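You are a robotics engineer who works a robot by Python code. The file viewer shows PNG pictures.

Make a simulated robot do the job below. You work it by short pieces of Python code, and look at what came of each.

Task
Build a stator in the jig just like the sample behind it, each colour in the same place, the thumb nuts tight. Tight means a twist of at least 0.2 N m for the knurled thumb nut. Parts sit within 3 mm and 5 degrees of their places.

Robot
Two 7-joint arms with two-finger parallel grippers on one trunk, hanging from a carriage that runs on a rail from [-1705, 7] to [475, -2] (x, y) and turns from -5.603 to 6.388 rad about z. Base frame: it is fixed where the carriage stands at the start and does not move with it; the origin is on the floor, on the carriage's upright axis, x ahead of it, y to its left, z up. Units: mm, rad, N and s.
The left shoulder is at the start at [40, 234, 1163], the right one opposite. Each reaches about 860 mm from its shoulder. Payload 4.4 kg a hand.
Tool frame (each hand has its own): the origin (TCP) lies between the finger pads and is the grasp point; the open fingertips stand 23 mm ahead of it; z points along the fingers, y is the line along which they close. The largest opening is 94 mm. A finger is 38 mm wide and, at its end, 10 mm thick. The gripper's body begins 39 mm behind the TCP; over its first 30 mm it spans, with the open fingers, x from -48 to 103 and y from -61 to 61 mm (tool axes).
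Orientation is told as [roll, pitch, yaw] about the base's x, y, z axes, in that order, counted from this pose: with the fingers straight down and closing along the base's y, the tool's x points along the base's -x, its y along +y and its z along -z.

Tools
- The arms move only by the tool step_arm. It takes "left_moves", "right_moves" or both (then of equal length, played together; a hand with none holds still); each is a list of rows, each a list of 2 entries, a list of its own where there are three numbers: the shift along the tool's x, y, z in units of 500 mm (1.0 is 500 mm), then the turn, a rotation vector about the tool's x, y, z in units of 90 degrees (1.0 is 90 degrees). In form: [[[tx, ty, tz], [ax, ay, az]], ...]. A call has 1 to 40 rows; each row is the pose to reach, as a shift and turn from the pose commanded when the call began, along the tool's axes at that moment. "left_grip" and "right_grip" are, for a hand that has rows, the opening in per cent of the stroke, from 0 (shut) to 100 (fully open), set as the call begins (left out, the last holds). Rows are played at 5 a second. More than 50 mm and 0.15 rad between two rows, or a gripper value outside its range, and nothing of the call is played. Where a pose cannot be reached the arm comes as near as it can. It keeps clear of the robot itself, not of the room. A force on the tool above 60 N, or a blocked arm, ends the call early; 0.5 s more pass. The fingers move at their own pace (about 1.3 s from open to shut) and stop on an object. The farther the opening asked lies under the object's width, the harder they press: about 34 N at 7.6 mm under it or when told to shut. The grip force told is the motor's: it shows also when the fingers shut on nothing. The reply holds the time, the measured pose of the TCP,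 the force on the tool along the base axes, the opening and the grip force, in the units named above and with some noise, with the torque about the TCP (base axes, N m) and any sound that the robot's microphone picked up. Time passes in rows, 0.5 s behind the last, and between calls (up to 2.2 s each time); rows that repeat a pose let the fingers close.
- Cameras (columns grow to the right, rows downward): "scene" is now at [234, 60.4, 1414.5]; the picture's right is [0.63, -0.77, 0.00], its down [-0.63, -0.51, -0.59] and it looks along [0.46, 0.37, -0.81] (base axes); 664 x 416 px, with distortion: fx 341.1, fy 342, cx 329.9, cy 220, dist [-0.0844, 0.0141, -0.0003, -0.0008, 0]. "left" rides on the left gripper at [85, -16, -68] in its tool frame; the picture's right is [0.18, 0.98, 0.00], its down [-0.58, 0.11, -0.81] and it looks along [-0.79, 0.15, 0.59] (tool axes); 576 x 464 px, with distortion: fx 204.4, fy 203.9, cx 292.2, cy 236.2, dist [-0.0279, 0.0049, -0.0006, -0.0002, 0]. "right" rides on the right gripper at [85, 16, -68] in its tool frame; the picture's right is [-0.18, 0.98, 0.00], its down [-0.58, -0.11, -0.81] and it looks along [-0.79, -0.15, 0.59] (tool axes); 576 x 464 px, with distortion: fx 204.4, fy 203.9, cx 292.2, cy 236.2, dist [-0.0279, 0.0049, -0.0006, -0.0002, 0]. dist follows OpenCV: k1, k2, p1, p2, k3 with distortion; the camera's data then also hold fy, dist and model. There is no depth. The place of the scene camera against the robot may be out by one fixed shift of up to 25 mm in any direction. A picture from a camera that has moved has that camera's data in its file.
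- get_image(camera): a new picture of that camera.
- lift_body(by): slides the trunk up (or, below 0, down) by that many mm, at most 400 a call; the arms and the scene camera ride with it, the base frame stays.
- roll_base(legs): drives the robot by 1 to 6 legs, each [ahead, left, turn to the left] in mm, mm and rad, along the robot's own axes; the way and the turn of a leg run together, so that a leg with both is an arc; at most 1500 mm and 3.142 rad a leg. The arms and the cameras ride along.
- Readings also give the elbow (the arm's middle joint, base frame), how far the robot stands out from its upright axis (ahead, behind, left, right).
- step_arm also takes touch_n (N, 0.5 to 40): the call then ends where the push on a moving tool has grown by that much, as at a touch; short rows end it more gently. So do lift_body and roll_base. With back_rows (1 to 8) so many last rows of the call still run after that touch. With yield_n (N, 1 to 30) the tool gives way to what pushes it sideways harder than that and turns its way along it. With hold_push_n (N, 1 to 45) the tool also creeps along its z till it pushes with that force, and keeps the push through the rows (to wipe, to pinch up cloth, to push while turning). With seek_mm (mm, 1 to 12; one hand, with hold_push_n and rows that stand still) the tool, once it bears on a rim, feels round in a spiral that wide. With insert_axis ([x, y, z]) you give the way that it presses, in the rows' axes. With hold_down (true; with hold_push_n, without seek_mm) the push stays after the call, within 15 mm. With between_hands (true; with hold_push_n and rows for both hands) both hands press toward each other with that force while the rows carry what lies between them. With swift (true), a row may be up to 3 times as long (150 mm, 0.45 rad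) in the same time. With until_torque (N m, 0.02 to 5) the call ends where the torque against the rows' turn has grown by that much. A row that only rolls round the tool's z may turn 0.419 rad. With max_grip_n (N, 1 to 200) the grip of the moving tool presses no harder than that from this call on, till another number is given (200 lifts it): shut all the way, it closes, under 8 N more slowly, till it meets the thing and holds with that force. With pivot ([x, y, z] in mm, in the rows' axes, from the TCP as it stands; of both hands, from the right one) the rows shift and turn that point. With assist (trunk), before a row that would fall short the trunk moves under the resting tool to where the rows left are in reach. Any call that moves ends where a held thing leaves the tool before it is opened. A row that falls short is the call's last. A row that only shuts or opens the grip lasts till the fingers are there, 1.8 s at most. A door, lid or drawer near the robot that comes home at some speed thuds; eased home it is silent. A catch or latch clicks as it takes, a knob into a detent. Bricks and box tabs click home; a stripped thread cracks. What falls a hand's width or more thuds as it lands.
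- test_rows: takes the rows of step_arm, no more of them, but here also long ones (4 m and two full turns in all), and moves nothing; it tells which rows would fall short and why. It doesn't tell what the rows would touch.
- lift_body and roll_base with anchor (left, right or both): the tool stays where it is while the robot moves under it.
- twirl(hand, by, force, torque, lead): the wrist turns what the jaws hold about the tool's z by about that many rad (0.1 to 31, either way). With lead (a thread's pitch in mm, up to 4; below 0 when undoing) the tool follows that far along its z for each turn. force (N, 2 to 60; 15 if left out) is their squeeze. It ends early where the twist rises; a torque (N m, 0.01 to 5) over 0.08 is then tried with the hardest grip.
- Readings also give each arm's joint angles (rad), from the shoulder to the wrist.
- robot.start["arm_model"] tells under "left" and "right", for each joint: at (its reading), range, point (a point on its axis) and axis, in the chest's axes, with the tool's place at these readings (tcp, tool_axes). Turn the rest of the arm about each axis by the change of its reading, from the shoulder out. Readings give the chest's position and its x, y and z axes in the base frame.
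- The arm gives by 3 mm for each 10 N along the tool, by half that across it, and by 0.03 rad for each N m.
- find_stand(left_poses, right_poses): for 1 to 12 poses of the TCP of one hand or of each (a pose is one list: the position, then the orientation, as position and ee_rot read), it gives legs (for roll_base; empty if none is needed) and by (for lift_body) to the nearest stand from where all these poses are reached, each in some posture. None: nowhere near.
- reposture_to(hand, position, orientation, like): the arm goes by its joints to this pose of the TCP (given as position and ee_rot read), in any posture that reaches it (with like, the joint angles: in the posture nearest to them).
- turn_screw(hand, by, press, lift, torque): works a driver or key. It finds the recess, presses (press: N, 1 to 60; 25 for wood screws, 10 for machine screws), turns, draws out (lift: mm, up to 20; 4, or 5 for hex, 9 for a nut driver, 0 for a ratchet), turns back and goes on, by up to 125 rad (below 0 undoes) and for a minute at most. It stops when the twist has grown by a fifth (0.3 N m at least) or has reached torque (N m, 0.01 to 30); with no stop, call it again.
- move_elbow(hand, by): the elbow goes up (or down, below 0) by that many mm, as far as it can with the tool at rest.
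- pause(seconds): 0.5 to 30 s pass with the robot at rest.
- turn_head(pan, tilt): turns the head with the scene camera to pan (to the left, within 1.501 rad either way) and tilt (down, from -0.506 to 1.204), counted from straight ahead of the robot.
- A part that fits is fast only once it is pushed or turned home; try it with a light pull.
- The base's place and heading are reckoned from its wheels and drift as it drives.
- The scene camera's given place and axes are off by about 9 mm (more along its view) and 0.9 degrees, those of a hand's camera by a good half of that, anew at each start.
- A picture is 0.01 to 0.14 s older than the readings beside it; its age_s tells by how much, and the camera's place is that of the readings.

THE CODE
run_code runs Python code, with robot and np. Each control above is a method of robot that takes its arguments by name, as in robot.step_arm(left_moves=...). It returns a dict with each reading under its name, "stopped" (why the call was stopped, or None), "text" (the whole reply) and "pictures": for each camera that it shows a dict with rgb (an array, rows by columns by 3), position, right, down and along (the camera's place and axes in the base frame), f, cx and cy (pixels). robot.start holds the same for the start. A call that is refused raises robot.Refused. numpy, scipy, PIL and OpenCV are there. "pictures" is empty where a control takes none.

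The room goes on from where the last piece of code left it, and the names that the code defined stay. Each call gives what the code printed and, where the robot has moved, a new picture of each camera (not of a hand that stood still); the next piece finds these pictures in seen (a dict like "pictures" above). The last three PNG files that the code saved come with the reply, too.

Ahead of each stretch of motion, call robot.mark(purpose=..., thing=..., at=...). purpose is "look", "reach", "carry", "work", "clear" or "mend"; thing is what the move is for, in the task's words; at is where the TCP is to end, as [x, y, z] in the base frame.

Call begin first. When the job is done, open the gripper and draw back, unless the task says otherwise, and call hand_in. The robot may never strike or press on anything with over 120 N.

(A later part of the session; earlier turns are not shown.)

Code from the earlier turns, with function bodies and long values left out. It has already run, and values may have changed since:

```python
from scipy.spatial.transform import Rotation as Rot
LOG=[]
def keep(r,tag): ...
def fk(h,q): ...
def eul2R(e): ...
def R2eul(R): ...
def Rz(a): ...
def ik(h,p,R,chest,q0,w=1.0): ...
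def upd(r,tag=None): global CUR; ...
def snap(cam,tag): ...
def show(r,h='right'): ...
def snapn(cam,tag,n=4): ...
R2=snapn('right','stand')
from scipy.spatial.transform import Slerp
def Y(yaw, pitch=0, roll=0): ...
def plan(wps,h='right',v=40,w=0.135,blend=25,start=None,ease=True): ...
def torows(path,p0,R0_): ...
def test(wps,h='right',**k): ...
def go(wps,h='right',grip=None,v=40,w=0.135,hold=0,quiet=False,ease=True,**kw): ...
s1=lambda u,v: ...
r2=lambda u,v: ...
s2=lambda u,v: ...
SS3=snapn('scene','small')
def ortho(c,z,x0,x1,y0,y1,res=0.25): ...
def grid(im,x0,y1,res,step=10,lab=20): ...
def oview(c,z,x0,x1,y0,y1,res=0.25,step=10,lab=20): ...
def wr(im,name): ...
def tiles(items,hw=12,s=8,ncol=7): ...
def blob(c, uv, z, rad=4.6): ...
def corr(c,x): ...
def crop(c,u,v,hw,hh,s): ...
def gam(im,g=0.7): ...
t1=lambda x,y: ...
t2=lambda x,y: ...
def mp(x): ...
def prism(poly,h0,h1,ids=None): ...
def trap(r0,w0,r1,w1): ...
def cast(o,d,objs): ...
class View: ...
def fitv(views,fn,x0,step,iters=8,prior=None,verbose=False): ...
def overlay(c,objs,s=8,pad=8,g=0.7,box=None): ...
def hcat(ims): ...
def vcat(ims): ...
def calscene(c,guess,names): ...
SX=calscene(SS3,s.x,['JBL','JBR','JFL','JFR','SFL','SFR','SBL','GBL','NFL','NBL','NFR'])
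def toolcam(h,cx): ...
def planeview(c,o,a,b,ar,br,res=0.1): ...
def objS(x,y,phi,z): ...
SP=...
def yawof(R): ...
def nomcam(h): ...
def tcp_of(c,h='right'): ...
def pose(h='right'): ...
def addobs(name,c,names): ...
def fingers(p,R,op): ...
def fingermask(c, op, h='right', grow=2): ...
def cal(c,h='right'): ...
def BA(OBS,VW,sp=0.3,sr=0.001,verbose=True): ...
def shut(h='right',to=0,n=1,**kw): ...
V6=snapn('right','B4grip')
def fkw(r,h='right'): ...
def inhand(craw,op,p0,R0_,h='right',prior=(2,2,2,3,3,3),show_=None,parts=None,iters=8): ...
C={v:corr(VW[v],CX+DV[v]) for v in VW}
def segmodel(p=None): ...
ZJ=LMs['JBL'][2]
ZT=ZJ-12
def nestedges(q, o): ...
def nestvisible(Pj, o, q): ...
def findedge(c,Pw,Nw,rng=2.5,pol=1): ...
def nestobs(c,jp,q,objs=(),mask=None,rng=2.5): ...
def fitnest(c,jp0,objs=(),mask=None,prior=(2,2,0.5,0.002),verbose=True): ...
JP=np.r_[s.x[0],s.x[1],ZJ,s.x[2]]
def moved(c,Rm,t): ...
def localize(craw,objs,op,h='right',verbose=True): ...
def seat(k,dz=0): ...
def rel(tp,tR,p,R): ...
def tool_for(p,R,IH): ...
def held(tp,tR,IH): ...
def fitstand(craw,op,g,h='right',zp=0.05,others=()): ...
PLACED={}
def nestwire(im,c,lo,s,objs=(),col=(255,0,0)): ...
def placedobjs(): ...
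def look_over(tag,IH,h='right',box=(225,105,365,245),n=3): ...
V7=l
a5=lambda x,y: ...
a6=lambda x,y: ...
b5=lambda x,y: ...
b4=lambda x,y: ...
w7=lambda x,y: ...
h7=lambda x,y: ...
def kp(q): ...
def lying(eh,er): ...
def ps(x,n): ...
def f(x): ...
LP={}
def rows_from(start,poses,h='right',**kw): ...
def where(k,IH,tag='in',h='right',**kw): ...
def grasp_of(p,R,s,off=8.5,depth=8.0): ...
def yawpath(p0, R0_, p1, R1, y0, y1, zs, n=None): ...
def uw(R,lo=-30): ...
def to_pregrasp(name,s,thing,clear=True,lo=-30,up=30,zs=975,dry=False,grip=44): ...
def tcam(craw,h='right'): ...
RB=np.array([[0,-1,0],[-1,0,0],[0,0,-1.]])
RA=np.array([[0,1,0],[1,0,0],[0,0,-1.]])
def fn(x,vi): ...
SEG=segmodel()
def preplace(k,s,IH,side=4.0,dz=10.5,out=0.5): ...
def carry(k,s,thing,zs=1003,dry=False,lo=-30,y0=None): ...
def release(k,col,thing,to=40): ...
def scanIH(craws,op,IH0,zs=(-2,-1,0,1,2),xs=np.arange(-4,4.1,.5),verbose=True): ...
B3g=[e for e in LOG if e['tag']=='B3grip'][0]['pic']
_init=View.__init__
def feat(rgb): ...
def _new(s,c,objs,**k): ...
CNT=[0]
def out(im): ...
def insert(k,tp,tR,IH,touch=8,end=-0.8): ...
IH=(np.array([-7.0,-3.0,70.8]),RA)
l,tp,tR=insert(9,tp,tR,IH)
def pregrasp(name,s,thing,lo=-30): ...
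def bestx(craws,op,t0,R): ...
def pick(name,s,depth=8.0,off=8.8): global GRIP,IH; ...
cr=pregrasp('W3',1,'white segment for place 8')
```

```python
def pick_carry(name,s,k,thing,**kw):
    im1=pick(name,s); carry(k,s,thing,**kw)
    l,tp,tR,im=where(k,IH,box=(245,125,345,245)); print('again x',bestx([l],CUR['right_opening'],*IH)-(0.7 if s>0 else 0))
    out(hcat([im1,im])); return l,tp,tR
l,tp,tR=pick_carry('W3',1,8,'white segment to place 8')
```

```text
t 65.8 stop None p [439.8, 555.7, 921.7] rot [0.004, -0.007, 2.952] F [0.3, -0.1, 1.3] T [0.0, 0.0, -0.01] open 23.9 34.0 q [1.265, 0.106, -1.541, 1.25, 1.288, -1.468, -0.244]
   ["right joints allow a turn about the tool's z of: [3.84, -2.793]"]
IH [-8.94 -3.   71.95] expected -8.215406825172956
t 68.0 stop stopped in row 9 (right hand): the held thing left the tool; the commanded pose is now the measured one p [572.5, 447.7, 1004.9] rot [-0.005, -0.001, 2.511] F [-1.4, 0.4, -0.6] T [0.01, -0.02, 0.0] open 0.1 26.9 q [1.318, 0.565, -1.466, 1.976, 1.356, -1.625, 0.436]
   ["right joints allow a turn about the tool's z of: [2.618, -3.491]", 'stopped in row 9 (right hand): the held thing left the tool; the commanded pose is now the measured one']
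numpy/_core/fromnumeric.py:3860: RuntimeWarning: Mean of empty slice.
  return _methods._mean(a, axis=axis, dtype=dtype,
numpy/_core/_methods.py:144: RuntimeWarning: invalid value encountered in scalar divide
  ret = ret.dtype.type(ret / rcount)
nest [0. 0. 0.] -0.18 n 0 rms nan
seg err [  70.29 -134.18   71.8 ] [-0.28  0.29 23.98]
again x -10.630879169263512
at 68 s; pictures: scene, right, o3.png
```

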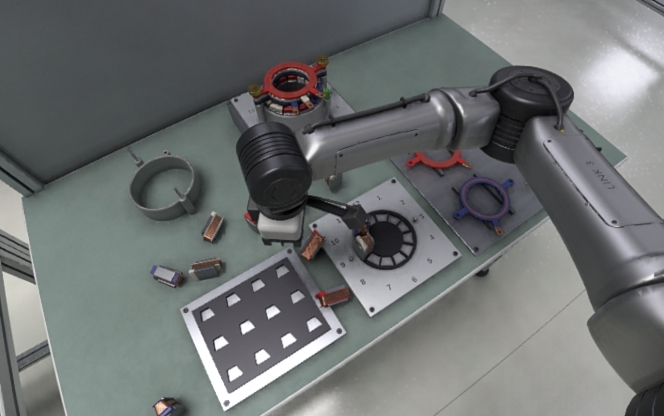

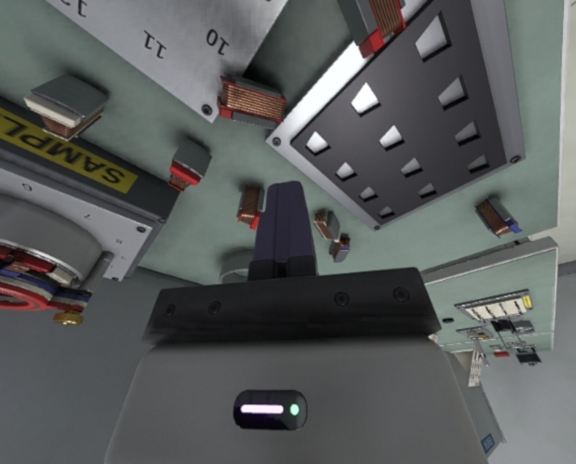

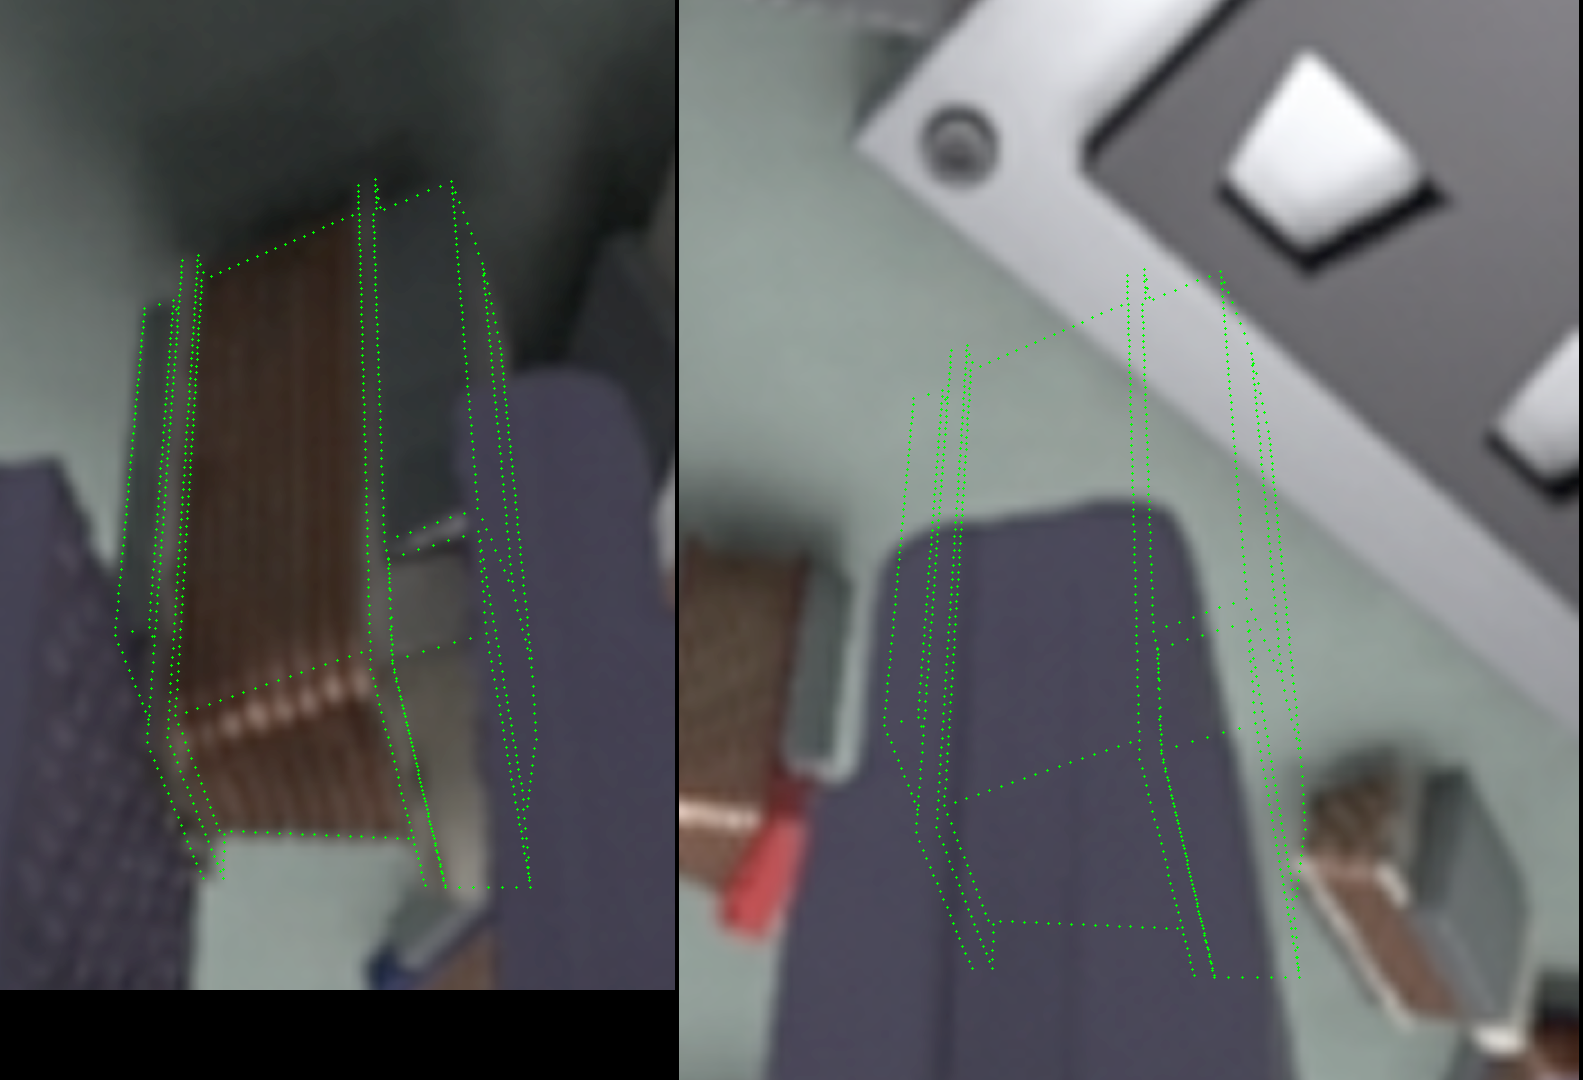

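```python
SS5=snapn('scene','drop',6); SX=calscene(SS5,SX,['JFL','JFR','JBR','SBL','GBL','NFL']) if False else SX
CS5=corr(SS5,SX); out(hcat([oview(corr(SS3,SX),865,300,560,480,700,0.3,10,20),oview(CS5,865,300,560,480,700,0.3,10,20)]))
print(CUR['text'])
W3pre=[e for e in LOG if e['tag']=='W3pre'][0]['pic']; out(hcat([gam(crop(W3pre,320,185,60,65,7)),gam(crop(GRIP,320,195,60,65,7))]))
```

```text
time: 68.0
left_position: [52.5, 322.1, 1163.3]
left_ee_rot: [0.0, -0.001, 1.555]
left_force: [0.8, 0.0, -0.8]
left_ft_torque: [0.01, -0.01, -0.01]
left_opening: 93.9
left_grip_force: 0.0
left_joint angles: [-0.035, 1.51, 0.382, 2.295, 1.759, -1.871, 0.742]
left_elbow: [-136.5, 74.4, 1221.2]
right_position: [572.5, 447.7, 1004.9]
right_ee_rot: [-0.005, -0.001, 2.511]
right_force: [-1.4, 0.4, -0.6]
right_ft_torque: [0.01, -0.02, 0.0]
right_opening: 0.1
right_grip_force: 26.9
right_joint angles: [1.318, 0.565, -1.466, 1.976, 1.356, -1.625, 0.436]
right_elbow: [885.1, 353.8, 1154.3]
right joints allow a turn about the tool's z of: [2.618, -3.491]
trunk travel left (down, up): [-373.0, 397.0]
robot x, y, heading: [470.0, -4.7, 1.554]
stands out: [506.0, 94.0, 682.0, 475.0]
chest position: [470.8, -1.5, 1234.4]
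chest axes: [[0.0168, 0.9999, 0.0], [-0.9999, 0.0168, 0.0005], [0.0005, -0.0001, 1.0]]
head pan, tilt: [-0.55, 1.098]
stopped in row 9 (right hand): the held thing left the tool; the commanded pose is now the measured one
at 68 s; pictures: o4.png, o5.png
```

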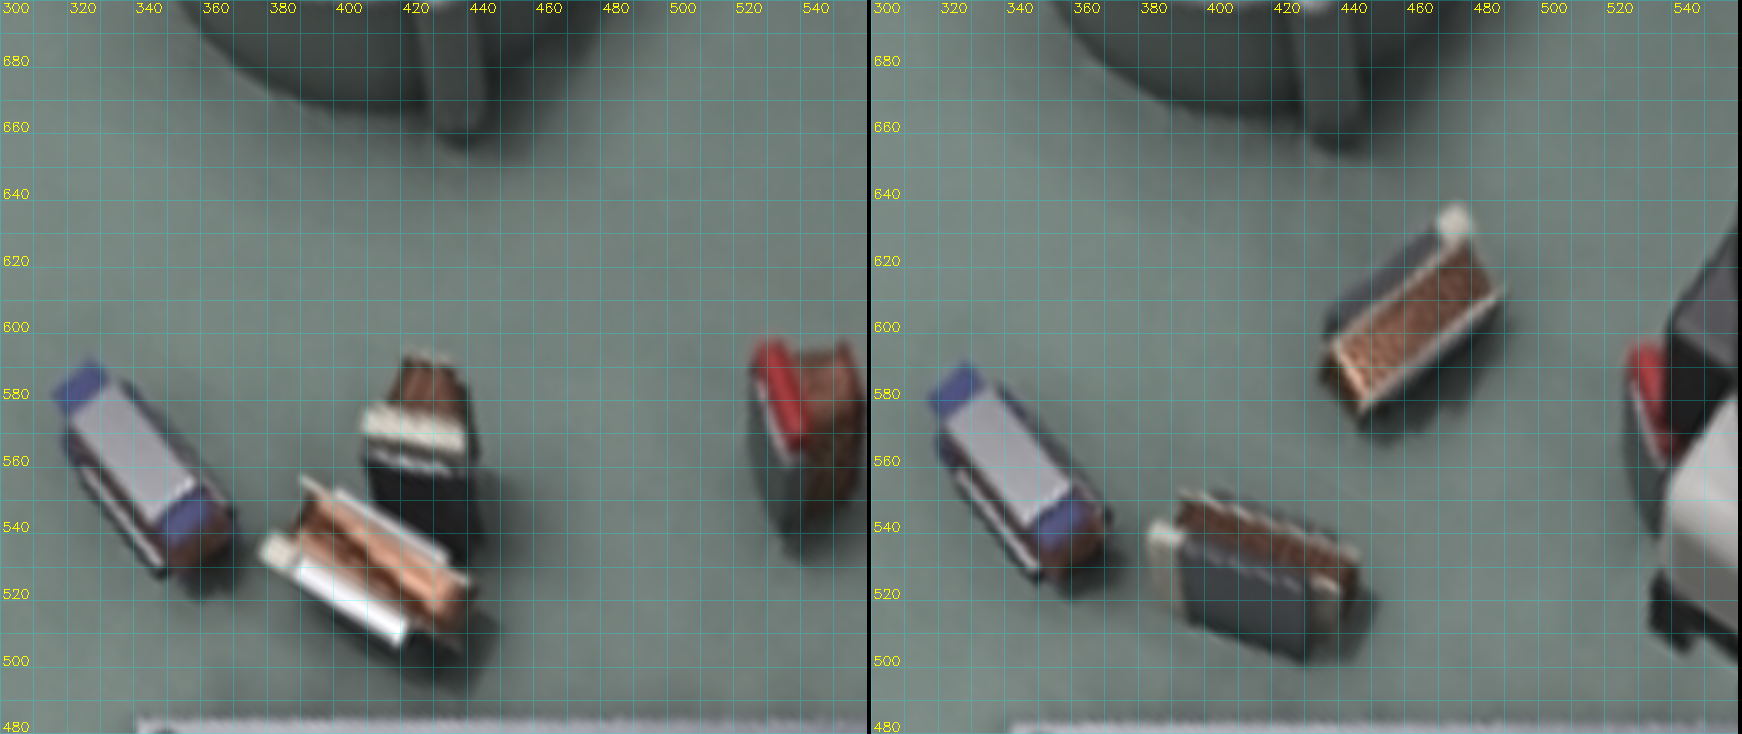

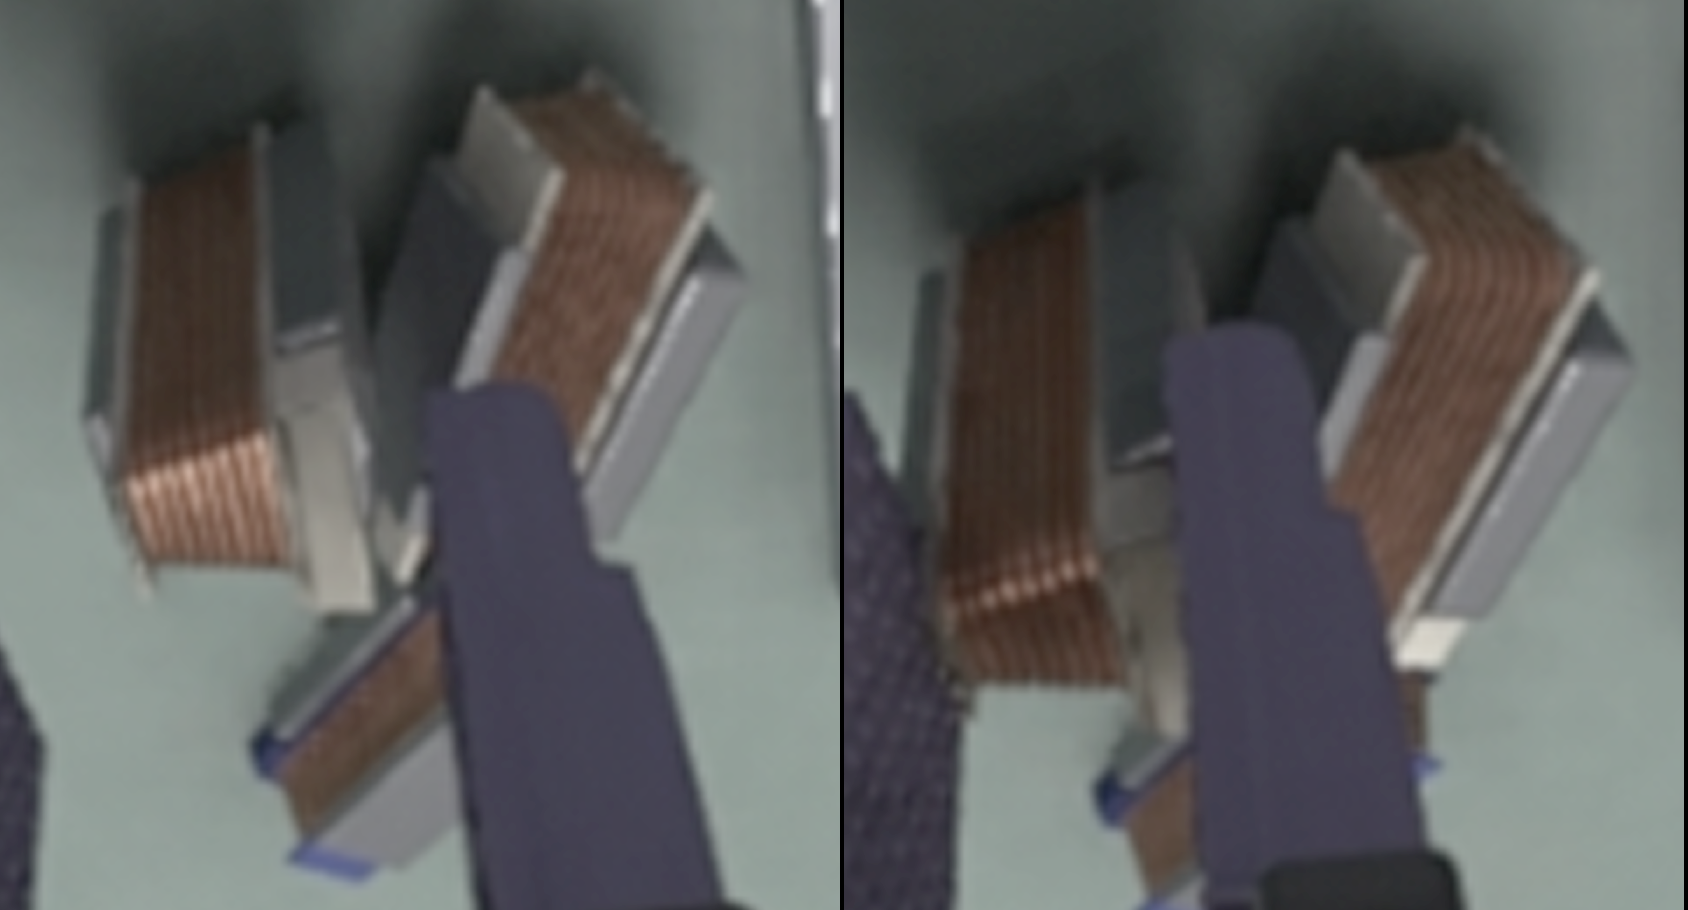

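```python
def onside(x,y,ah,u,z=None):
    # lying on a flank; ah: azimuth of the top; u=+1 when +e_t faces up; (x,y): the point r=50,h=28
    eh=np.array([np.cos(np.radians(ah)),np.sin(np.radians(ah)),0]); out_=np.cross([0,0,u],eh); a=np.radians(15)
    R=lying(eh,out_*np.cos(a)+np.array([0,0,np.sin(a)])); c=np.array([x,y,(ZT if z is None else z)+50*np.sin(a)-0.7])
    return c-R@[3,0,28],R
def onback(x,y,ah):
    eh=np.array([np.cos(np.radians(ah)),np.sin(np.radians(ah)),0]); R=lying(eh,[0,0,-1]); return np.array([x,y,ZT+14.5])-R@[3,0,28],R
def fit6(cams,p0,R0_,prior=(2,2,2,4,4,4),masks=None,iters=8,st=1.0,others=(),s=8):
    piv=np.array([3,0,28.])
    def fn(x,vi):
        R=Rot.from_rotvec(np.radians(x[3:])).as_matrix()@R0_; return [(SEG,p0+R0_@piv+x[:3]-R@piv,R)]+list(others)
    vs=[View(c,fn(np.zeros(6),0)[:1],pad=4,ss=2 if st<1.5 else 3,mask=None if masks is None else masks[i]) for i,c in enumerate(cams)]
    x,sd=fitv(vs,fn,np.zeros(6),np.array([.4,.4,.4,1.2,1.2,1.2])*st,iters=iters,prior=prior); o=fn(x,0)[0]; print('fit',x,[round(v.cost,2) for v in vs])
    return o[1],o[2],hcat([overlay(c,[o],s,5) for c in cams])
HD=cal(snapn('right','drop',4)); ims=[]
LP['W3']=onside(459,603,42,1); LP['W2']=onside(412,524,165,1); LP['B2']=onback(340,553,128)
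for n,cams in(('W3',[CS5]),('W2',[CS5,HD]),('B2',[CS5,cal(R2),HD])):
    p,R,im=fit6(cams,*LP[n],prior=(4,4,.3,.7,.7,8) if n!='B2' else (4,4,.3,5,5,8),st=1.6,iters=10); LP[n]=(p,R); ims.append(im); print(n,p+R@[3,0,28],R.T.ravel())
for n in('R3','R4'):
    cams=[cal(e['pic']) for e in LOG if e['tag']=='in' and e['cam']=='right'][3:4]+[C['V5']]
    p,R,im=fit6(cams,*LP[n]); LP[n]=(p,R); ims.append(im); print(n,p+R@[3,0,28],R.T.ravel())
out(vcat([hcat(ims[:3])])); out(vcat(ims[3:]))
```

```text
fit [ 0.81  1.82 -0.04  0.17 -0.02 -2.55] [0.08]
W3 [459.81 604.82 861.91] [-0.61  0.75  0.26  0.16 -0.2   0.97  0.77  0.64  0.  ]
fit [ 0.46 -0.82  0.23  0.12  0.04 -4.  ] [0.14, 0.24]
W2 [412.46 523.18 862.18] [-0.31 -0.91  0.26  0.08  0.24  0.97 -0.95  0.33  0.  ]
fit [ 4.09  5.01 -0.53  3.11 -2.4   0.59] [0.07, 0.06, 0.22]
B2 [344.09 558.01 863.68] [ 0.04  0.05 -1.   -0.78 -0.62 -0.07 -0.62  0.78  0.02]
fit [-0.07  0.72  0.26  1.28  0.48 -0.72] [0.25, 0.26]
R3 [608.88 460.55 868.5 ] [-0.39  0.91  0.16 -0.22 -0.26  0.94  0.9   0.33  0.3 ]
fit [-0.58 -0.32  1.38 -0.08  0.42  0.44] [0.57, 0.46]
R4 [592.09 353.93 870.16] [ 0.24  0.94  0.24 -0.27  0.3  -0.91 -0.93  0.15  0.33]
at 68 s; pictures: o6.png
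```

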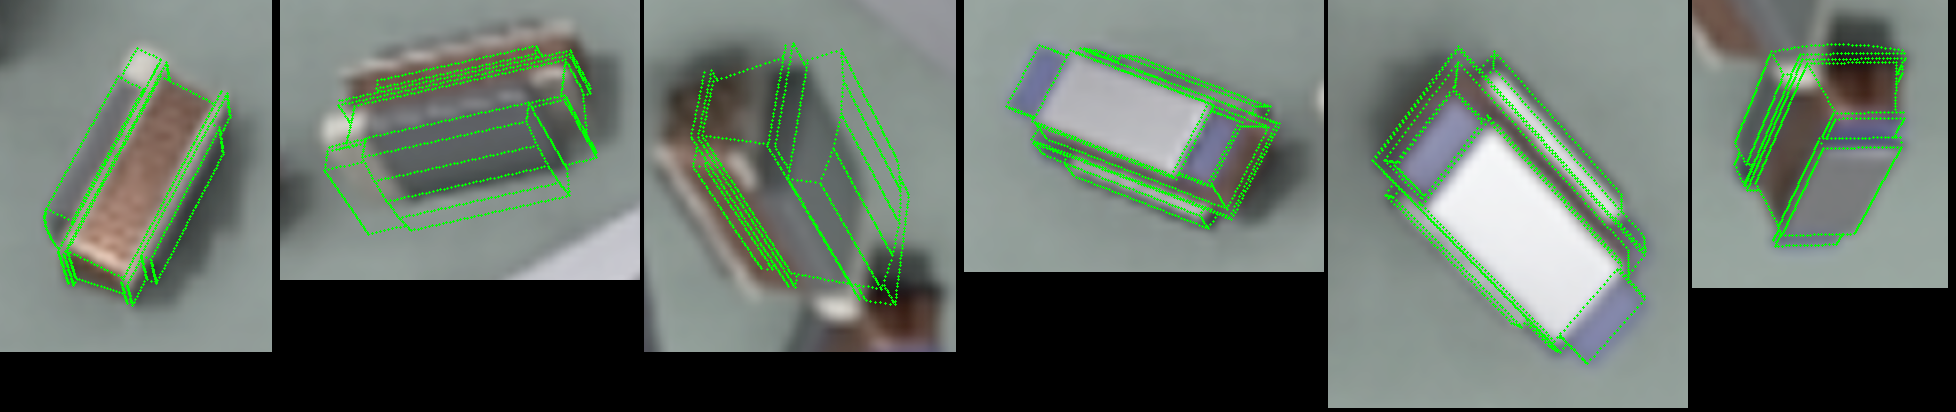

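```python
p,R,im=fit6([CS5,HD],*onside(415,530,161,1),prior=(4,4,.3,.7,.7,8),st=1.6,iters=10); LP['W2']=(p,R); print(p+R@[3,0,28],R.T.ravel())
out(hcat([im,vcat(ims[3:])]))
def tilt_grasp(p,R,u,al=45,h0=39,t0=-4.5):
    er,et,eh=R.T; U=u*et; a=np.radians(al); z=-(np.cos(a)*eh+np.sin(a)*U); x=np.cos(a)*U-np.sin(a)*eh; y=np.cross(z,x)
    apex=p+er*3.0+U*t0+eh*h0
    return apex-(-19*x+23*z),np.c_[x,y,z]
def reach(p,R,hd,cz,q0=None,h='right',cx=470):
    best=None
    for q in ([q0] if q0 is not None else [])+[np.array([1.2,0.6,-1.5,1.8,1.2,-1.5,k]) for k in(-2,0,2)]:
        qq,e=ik(h,p,R,(np.array([cx,-3,cz]),np.radians(hd)),np.array(q,float),w=.5)
        if best is None or e<best[1]-.5: best=(qq,e)
        if e<.5: break
    return best
TP={}
TP['W3pick']=tilt_grasp(*LP['W3'],1); TP['W3@8']=tilt_grasp(*seat(8),1); TP['R3pick']=tilt_grasp(*LP['R3'],1); TP['R3@7']=tilt_grasp(*seat(7),1)
TP['R4pick']=tilt_grasp(*LP['R4'],-1); TP['R4@12']=tilt_grasp(*seat(12),-1); TP['R4@1']=tilt_grasp(*seat(1),-1); TP['W2pick60']=tilt_grasp(*LP['W2'],1,60)
TP['hous']=(np.array([440,700,930.]),Y(100))
for hd,cz in((89,1233),(108,1233),(115,1233)):
    print(hd,cz)
    for n,(p,R) in TP.items():
        q,e=reach(p,R,hd,cz); print('  ',n,p.round(),round(e,1),q,'elbow z',round(fk('right',q)[2][3][2]+cz))
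```

```text
fit [ 0.54  0.25  0.02 -0.37  0.65 -0.83] [0.05, 0.11]
[415.54 530.25 861.97] [-0.32 -0.91  0.27  0.1   0.25  0.96 -0.94  0.34  0.01]
89 1233
   W3pick [475. 608. 886.] 0.0 [ 1.46  0.01 -2.44  0.7   0.04  1.12 -2.37] elbow z 1168
   W3@8 [706. 351. 904.] 0.1 [-0.09  0.98 -0.5   2.41  0.41 -0.94  0.49] elbow z 1011
   R3pick [616. 459. 896.] 0.0 [ 0.78  0.73 -1.06  1.84  1.36 -1.28  2.01] elbow z 1032
   R3@7 [734. 341. 904.] 0.0 [ 0.62  1.36 -1.3   2.27  1.09 -0.43 -0.15] elbow z 1150
   R4pick [586. 348. 898.] 0.0 [ 1.12  0.42 -1.72  2.1   1.01 -2.01  0.43] elbow z 1076
   R4@12 [763. 447. 904.] 0.0 [ 0.71  1.09 -1.05  1.75  1.92 -1.02 -1.28] elbow z 1094
   R4@1 [784. 428. 904.] 0.0 [ 0.89  1.3  -1.44  1.98  1.69 -0.47 -0.68] elbow z 1155
   W2pick60 [412. 539. 886.] 1.0 [ 1.21 -0.4  -1.56  0.31  1.29 -1.88 -0.57] elbow z 1116
   hous [440. 700. 930.] 25.4 [ 1.34 -0.31 -1.37  0.18  1.26 -1.36  0.3 ] elbow z 1160
108 1233
   W3pick [475. 608. 886.] 0.0 [ 1.61  0.52 -2.47  1.24  0.03  0.81 -2.42] elbow z 1222
   W3@8 [706. 351. 904.] 7.7 [ 0.69  1.56 -1.79  2.51 -0.41 -0.83  1.66] elbow z 1203
   R3pick [616. 459. 896.] 0.0 [ 0.64  1.21 -1.08  2.08  1.41 -0.95  2.16] elbow z 1115
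   R3@7 [734. 341. 904.] 0.0 [ 0.56  1.73 -1.61  2.39  2.57  0.2  -1.64] elbow z 1258
   R4pick [586. 348. 898.] 0.0 [ 1.03  0.75 -1.67  2.32  1.03 -2.01  0.67] elbow z 1078
   R4@12 [763. 447. 904.] 0.0 [ 1.03  1.59 -1.72  1.95  2.36 -0.62 -1.62] elbow z 1218
   R4@1 [784. 428. 904.] 0.0 [ 1.08  1.73 -1.89  2.13  2.11 -0.16 -1.09] elbow z 1239
   W2pick60 [412. 539. 886.] 0.0 [ 1.15  0.24 -1.43  1.1   1.41 -1.95 -0.1 ] elbow z 1085
   hous [440. 700. 930.] 0.0 [ 1.71  0.17 -2.57  0.92 -0.75  0.96 -2.59] elbow z 1259
115 1233
   W3pick [475. 608. 886.] 0.0 [ 1.65  0.7  -2.51  1.37  0.02  0.74 -2.44] elbow z 1232
   W3@8 [706. 351. 904.] 14.2 [ 0.56  1.65 -1.82  2.51  2.5   0.88 -1.24] elbow z 1229
   R3pick [616. 459. 896.] 0.0 [ 0.82  1.41 -1.39  2.16  1.44 -0.73  2.21] elbow z 1175
   R3@7 [734. 341. 904.] 0.0 [ 0.86  1.86 -2.02  2.41  2.15  0.23 -1.27] elbow z 1275
   R4pick [586. 348. 898.] 0.0 [ 0.95  0.87 -1.62  2.39  1.01 -2.01  0.74] elbow z 1077
   R4@12 [763. 447. 904.] 0.0 [ 1.23  1.76 -1.98  1.99  2.44 -0.59 -1.72] elbow z 1235
   R4@1 [784. 428. 904.] 0.0 [ 0.38  1.85 -1.46  2.16  1.09  0.22 -0.02] elbow z 1301
   W2pick60 [412. 539. 886.] 0.0 [ 1.15  0.43 -1.46  1.26  1.5  -1.9  -0.  ] elbow z 1091
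   hous [440. 700. 930.] 0.0 [ 1.77  0.36 -2.57  1.12 -0.86  0.9  -2.48] elbow z 1279
at 68 s; pictures: none, as the robot has not moved
```

```python
def carry(k,s,thing,zs=1014,dry=False,lo=-30,y0=None,lift=62):
    p0,R0_=pose(); tp,tR=preplace(k,s,IH); y0=uw(R0_) if y0 is None else y0; y1=uw(tR,lo); R=seat(k)[1]
    a=np.r_[p0[:2],p0[2]+lift]; b=tp+R@[6,s*8,0]; b[2]=zs
    m=a+(b-a)*0.15; m[2]=zs
    wps=[(p0+[0,0,12],R0_,14),(a,R0_,26),(m,Y(y0+(y1-y0)*.15),24),((m+b)/2,Y(y0+(y1-y0)*.575),36),(b,tR,32),(b-[0,0,24],tR,15),(tp,tR,20)]
    if dry: return test(wps)
    robot.mark(purpose='carry',thing=thing,at=list(tool_for(*seat(k),IH)[0])); return go(wps)
def pick_carry(name,s,k,thing,**kw):
    im1=pick(name,s,depth=9.0); r=carry(k,s,thing,**kw)
    if r['stopped']: return None,None,None
    l,tp,tR,im=where(k,IH,box=(245,125,345,245)); print('again x',bestx([l],CUR['right_opening'],*IH)-(0.7 if s>0 else 0))
    out(hcat([im1,im])); return l,tp,tR
to_pregrasp('R1',-1,'',dry=True)
cr=pregrasp('R1',-1,'red segment for place 12')
```

```text
21 rows: every row is in reach
t 72.6 stop None p [538.5, 572.2, 950.1] rot [-0.001, -0.002, -1.223] F [0.4, 0.5, 0.0] T [0.0, -0.01, 0.02] open 39.9 0.0 q [1.379, 0.332, -1.625, 1.4, 1.412, -1.426, -2.421]
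   ["right joints allow a turn about the tool's z of: [5.76, -0.524]"]
stand [543.13 564.68 198.25 849.66] 0.25
d [-2.11  1.08 -1.5  -0.04]
at 73 s; pictures: scene, right, o9.png
```

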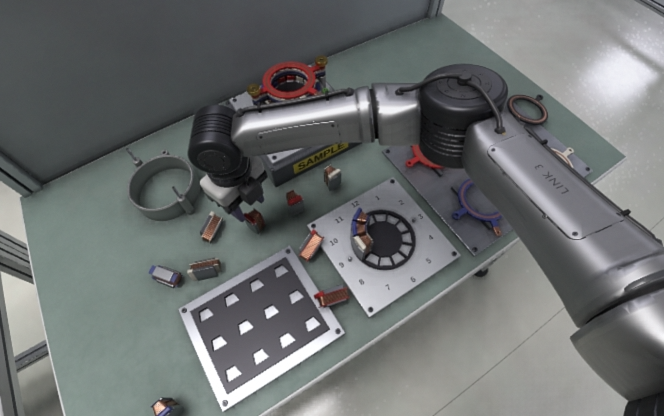

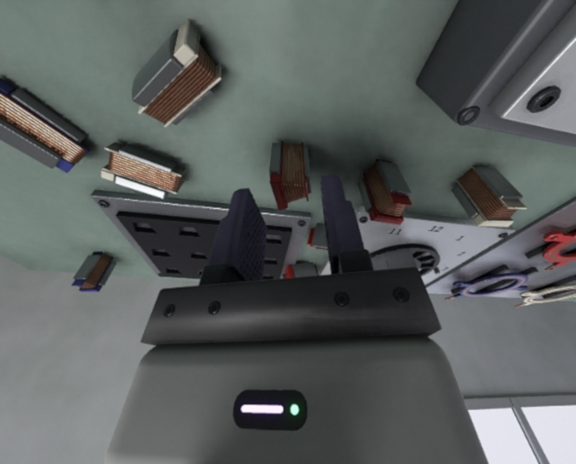

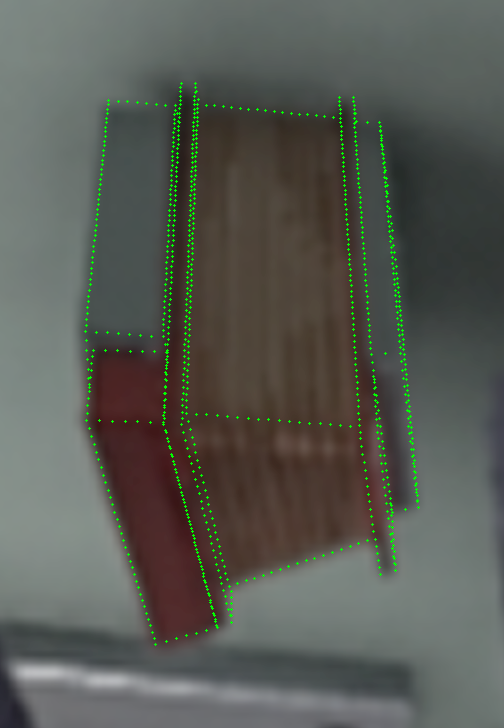

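```python
R1pre=cr
l,tp,tR=pick_carry('R1',-1,12,'red segment to place 12')
```

```text
t 74.7 stop None p [537.6, 570.8, 921.0] rot [0.003, 0.001, -1.257] F [0.2, -0.3, 1.9] T [-0.02, -0.03, -0.01] open 24.0 34.6 q [1.351, 0.319, -1.662, 1.37, 1.393, -1.377, -2.395]
   ["right joints allow a turn about the tool's z of: [5.934, -0.524]"]
IH [-10.97   2.65  72.69] expected -8.76604414630321
t 79.6 stop None p [753.3, 446.2, 943.2] rot [-0.001, 0.0, 3.136] F [0.0, -0.4, -2.7] T [-0.01, -0.04, 0.01] open 24.0 33.4 q [1.299, 0.995, -1.604, 1.997, 1.325, -1.396, -0.557]
   ["right joints allow a turn about the tool's z of: [3.665, -2.443]"]
nest [-0.55 -0.27 -0.2 ] -0.17 n 204 rms 0.22
seg err [-0.38 -5.88  9.56] [ 0.02 -0.1  -0.08]
again x -11.660275898895264
at 80 s; pictures: scene, right, o10.png
```

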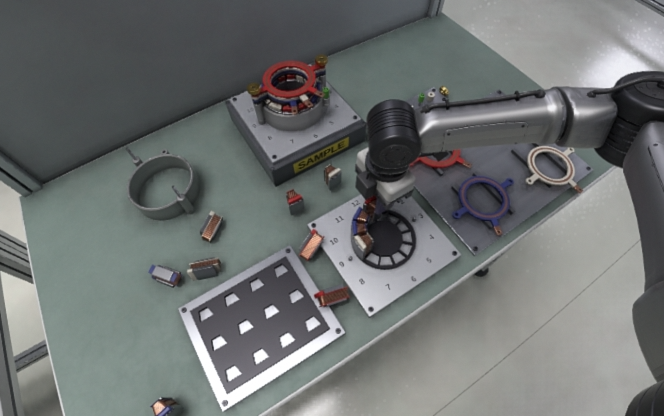

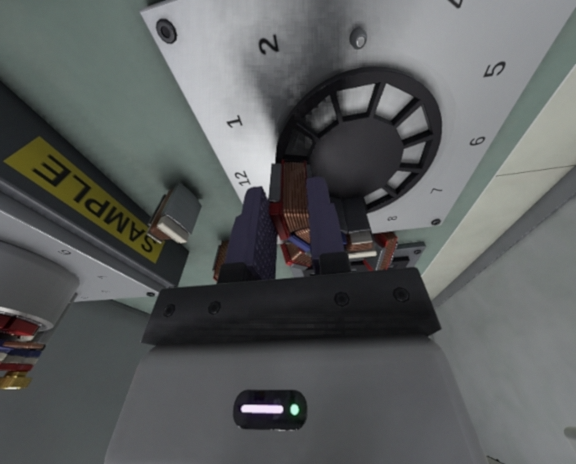

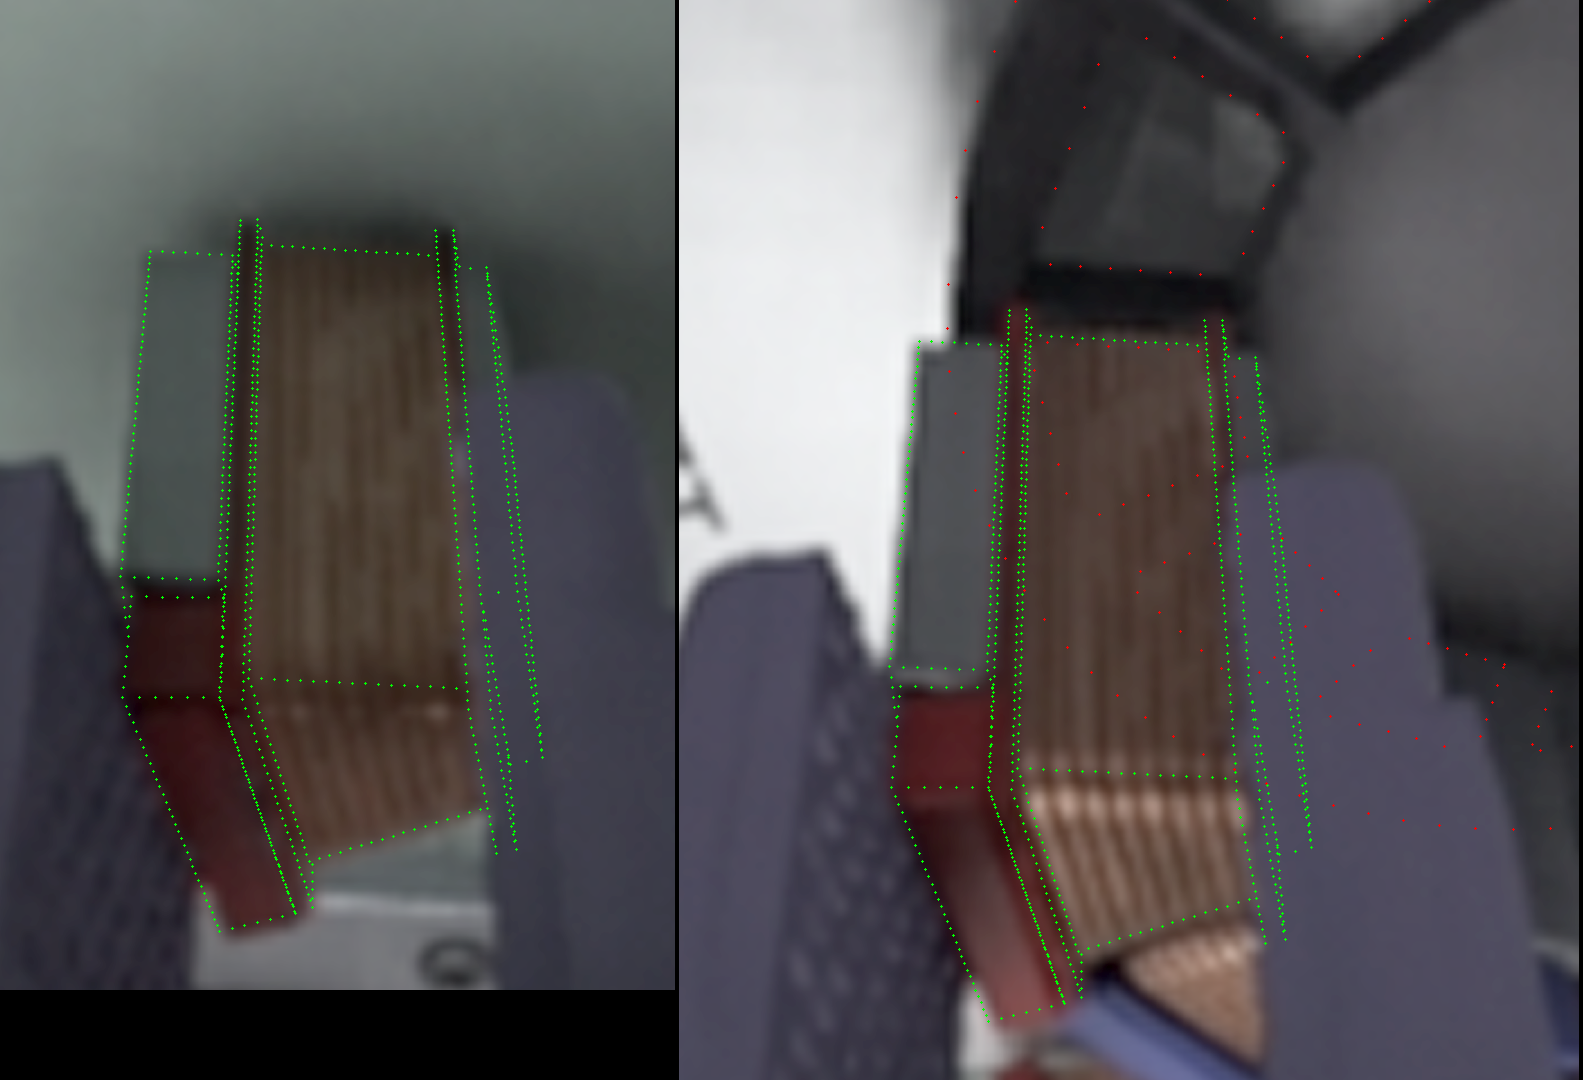

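```python
IH=(np.array([-10.4,2.65,71.6]),RB)
l,tp,tR=insert(12,tp,tR,IH)
```

```text
t 81.2 stop None p [746.8, 447.0, 933.4] rot [0.0, -0.002, 3.136] F [0.1, 0.1, 1.7] T [-0.05, 0.0, -0.02] open 24.0 34.0 q [1.279, 0.976, -1.607, 1.986, 1.307, -1.384, -0.545]
   ["right joints allow a turn about the tool's z of: [3.665, -2.443]"]
nest [-1.02 -0.84  0.95] -0.22 n 203 rms 0.26
seg err [-0.14 -0.12  0.07] [ 0.1   0.13 -0.12]
at 81 s; pictures: scene, right, o11.png
```

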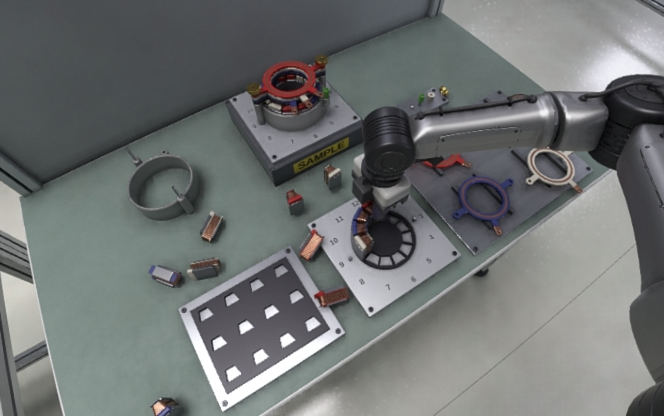

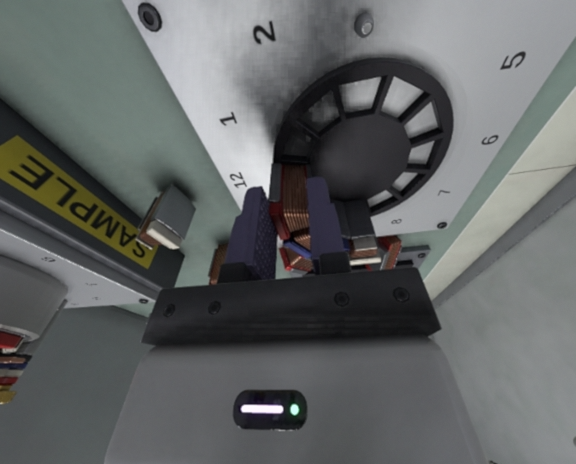

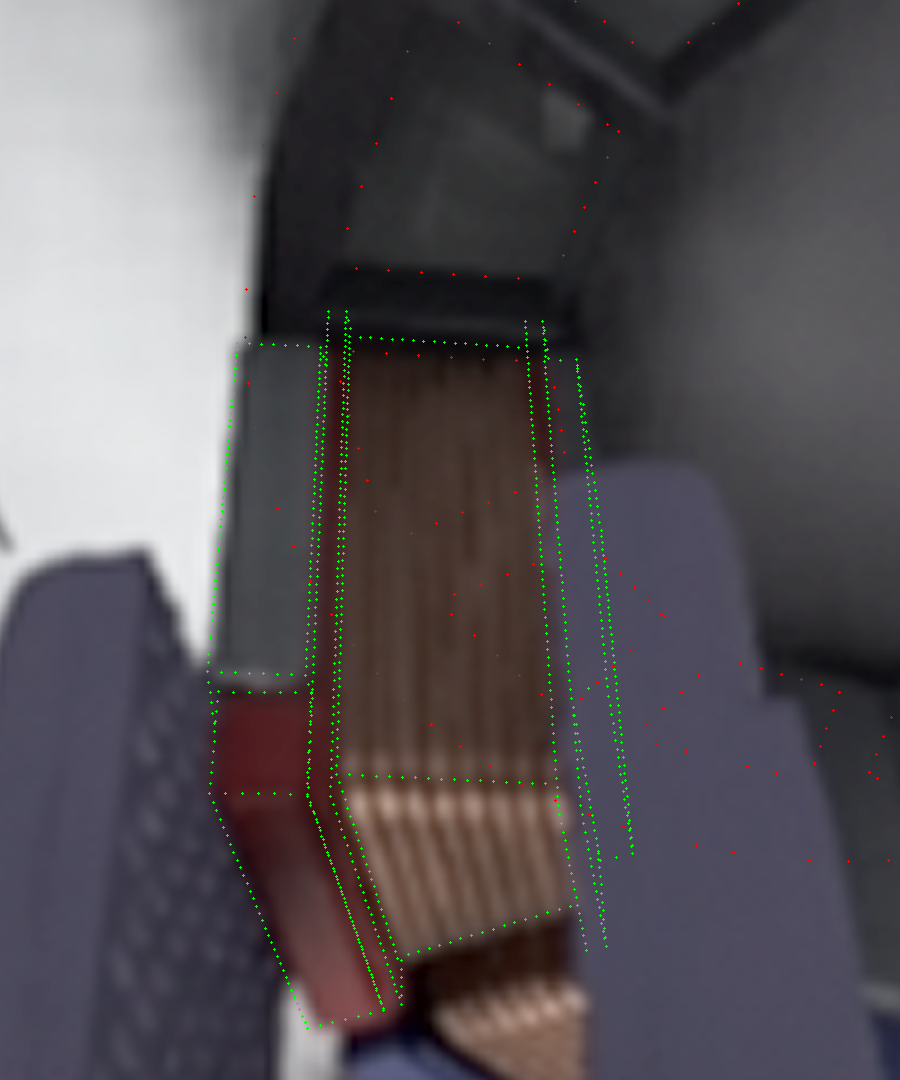

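```python
release(12,'R','red segment at place 12')
def box(x0,x1,y0,y1,z0,z1): return prism([(x0,y0),(x1,y0),(x1,y1),(x0,y1)],z0,z1)
def cyl(x,y,r,z0,z1,n=16): return prism([(x+r*np.cos(a),y+r*np.sin(a)) for a in np.arange(n)*2*np.pi/n],z0,z1)
def boxpts(x0,x1,y0,y1,z0,z1,d=7):
    g=[np.linspace(a,b,max(int(abs(b-a)/d),1)+1) for a,b in((x0,x1),(y0,y1),(z0,z1))]; G=np.stack(np.meshgrid(*g,indexing='ij'),-1)
    m=np.ones(G.shape[:3],bool); m[1:-1,1:-1,1:-1]=False; return G[m]
def handpts(op):
    a=op/2; d={}
    d['finger']=np.vstack([boxpts(-19,19,s*a,s*(a+9),-27,23,4) for s in(1,-1)]+[boxpts(-19,19,s*a,s*(a+14),-27,0,5) for s in(1,-1)]+[boxpts(-20,20,s*(a+4),s*(a+20),-39,-27) for s in(1,-1)])
    d['rail']=boxpts(-32,32,-61,61,-60,-39); d['body']=boxpts(-48,48,-55,55,-115,-55,9); d['cam']=np.vstack([boxpts(78,103,2,36,-75,-57),boxpts(85,122,2,40,-100,-70)])
    rs=np.random.RandomState(1).randn(300,3); d['wrist']=rs/np.linalg.norm(rs,axis=1)[:,None]*58+[0,0,-162]; return d
I3=np.eye(3); O3=np.zeros(3)
STATIC={'table':[box(160,1300,250,900,700,ZT)],'jig':[box(627,847,287,507,800,ZJ),cyl(JP[0],JP[1],65,800,ZJ+6.3),cyl(JP[0]-76.5,JP[1],4,800,ZJ+12),cyl(JP[0]+76.5,JP[1],4,800,ZJ+12)],
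 'tray':[box(339,577,287,486,800,ZT+6),box(357,558,306,470,800,ZT+13)],'sample':[box(617,860,625,870,800,922),cyl(738.8,746.8,92,800,1015)],
 'ringplate':[box(872,1261,280,582,800,ZT+22)],'small':[box(913,1140,616,676,800,ZT+45)],'wall':[box(100,1300,880,950,700,1500)]}
HOUS={'housing':[cyl(402,762,76,800,ZT+48),cyl(437,690,12,800,ZT+95),cyl(370,830,12,800,ZT+95)]}
LEFT={'B1':1,'R2':1,'W4':1,'W3':0,'W2':0,'B2':0,'R3':0,'R4':0}
def obstacles(skip=()):
    ob={n:(v,O3,I3) for n,v in {**STATIC,**HOUS}.items()}
    for n,st in LEFT.items(): ob[n]=objS(*SP[n]) if st else (SEG,*LP[n])
    for k in PLACED: ob[f'p{k}']=(SEG,*seat(k))
    return {n:v for n,v in ob.items() if n not in skip}
def clearance(poses,op,skip=(),ih=None,thr=12,parts=None):
    hp=handpts(op); ob=obstacles(skip); res={}
    if ih is not None:
        V=np.vstack([np.linspace(q['V'][i],q['V'][i+q['n']],6) for q in (parts or SEG) for i in range(q['n'])]); hp['held']=V@ih[1].T+ih[0]
    for i,(p,R) in enumerate(poses):
        for a,X in hp.items():
            W=X@R.T+p
            for n,(pp,o,Ro) in ob.items():
                L=(W-o)@Ro; d=min(((L@q['N'].T-q['D']).max(1)).min() for q in pp)
                if d<thr and d<res.get((a,n),(1e9,))[0]: res[(a,n)]=(round(float(d),1),i)
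    print(res); return res
p,R,im=fit6([cal(R1pre),CS5],*LP['W3'],prior=(3,3,.3,.7,.7,4)); LP['W3']=(p,R); print(p+R@[3,0,28],R.T.ravel()); out(im)
gp,gR=tilt_grasp(*LP['W3'],1,40,37); clearance([(gp,gR)],36,['W3'],thr=25)
pp,pR=tilt_grasp(*seat(8),1,40,37); clearance([(pp,pR)],40,thr=25)
def swing(R0_,R1,n=3):
    sl=Slerp([0,1],Rot.from_matrix([R0_,R1])); return [sl(t).as_matrix() for t in np.linspace(0,1,n+1)[1:-1]]
p0,R0_=pose(); pre=gp-gR[:,2]*25+[0,0,22]
az=np.degrees(np.arctan2(gR[1,2],gR[0,2])); print(az)
wps=[(p0+[0,0,45],R0_,22),(np.array([640,520,1010]),Y(110)),(np.r_[pre[:2],975],gR@Rot.from_euler('y',12,degrees=True).as_matrix()),(pre,gR,25)]
test(wps); clearance(plan(wps)[2:],36,thr=25)
```

```text
t 82.0 stop None p [747.1, 447.6, 931.6] rot [0.0, -0.002, 3.136] F [0.2, 0.2, 0.5] T [0.0, 0.01, -0.01] open 39.8 0.1 q [1.278, 0.976, -1.609, 1.984, 1.306, -1.382, -0.545]
   ["right joints allow a turn about the tool's z of: [3.665, -2.443]"]
fit [-1.71  2.7  -1.41  1.52  2.41  0.06] [0.17, 0.11]
[458.1  607.53 860.5 ] [-0.6   0.74  0.31  0.2  -0.23  0.95  0.77  0.64 -0.01]
{('finger', 'table'): (-1.9, 0), ('rail', 'table'): (15.4, 0), ('rail', 'housing'): (23.2, 0), ('body', 'table'): (15.1, 0), ('body', 'sample'): (10.2, 0), ('wrist', 'sample'): (8.3, 0)}
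{('finger', 'table'): (24.6, 0), ('finger', 'jig'): (6.3, 0), ('finger', 'p10'): (16.5, 0), ('finger', 'p9'): (7.2, 0)}
-154.7363665587864
26 rows: every row is in reach
{('wrist', 'sample'): (-1.5, 22), ('body', 'sample'): (6.6, 23), ('finger', 'W3'): (15.1, 23)}
at 82 s; pictures: scene, right, o12.png
```

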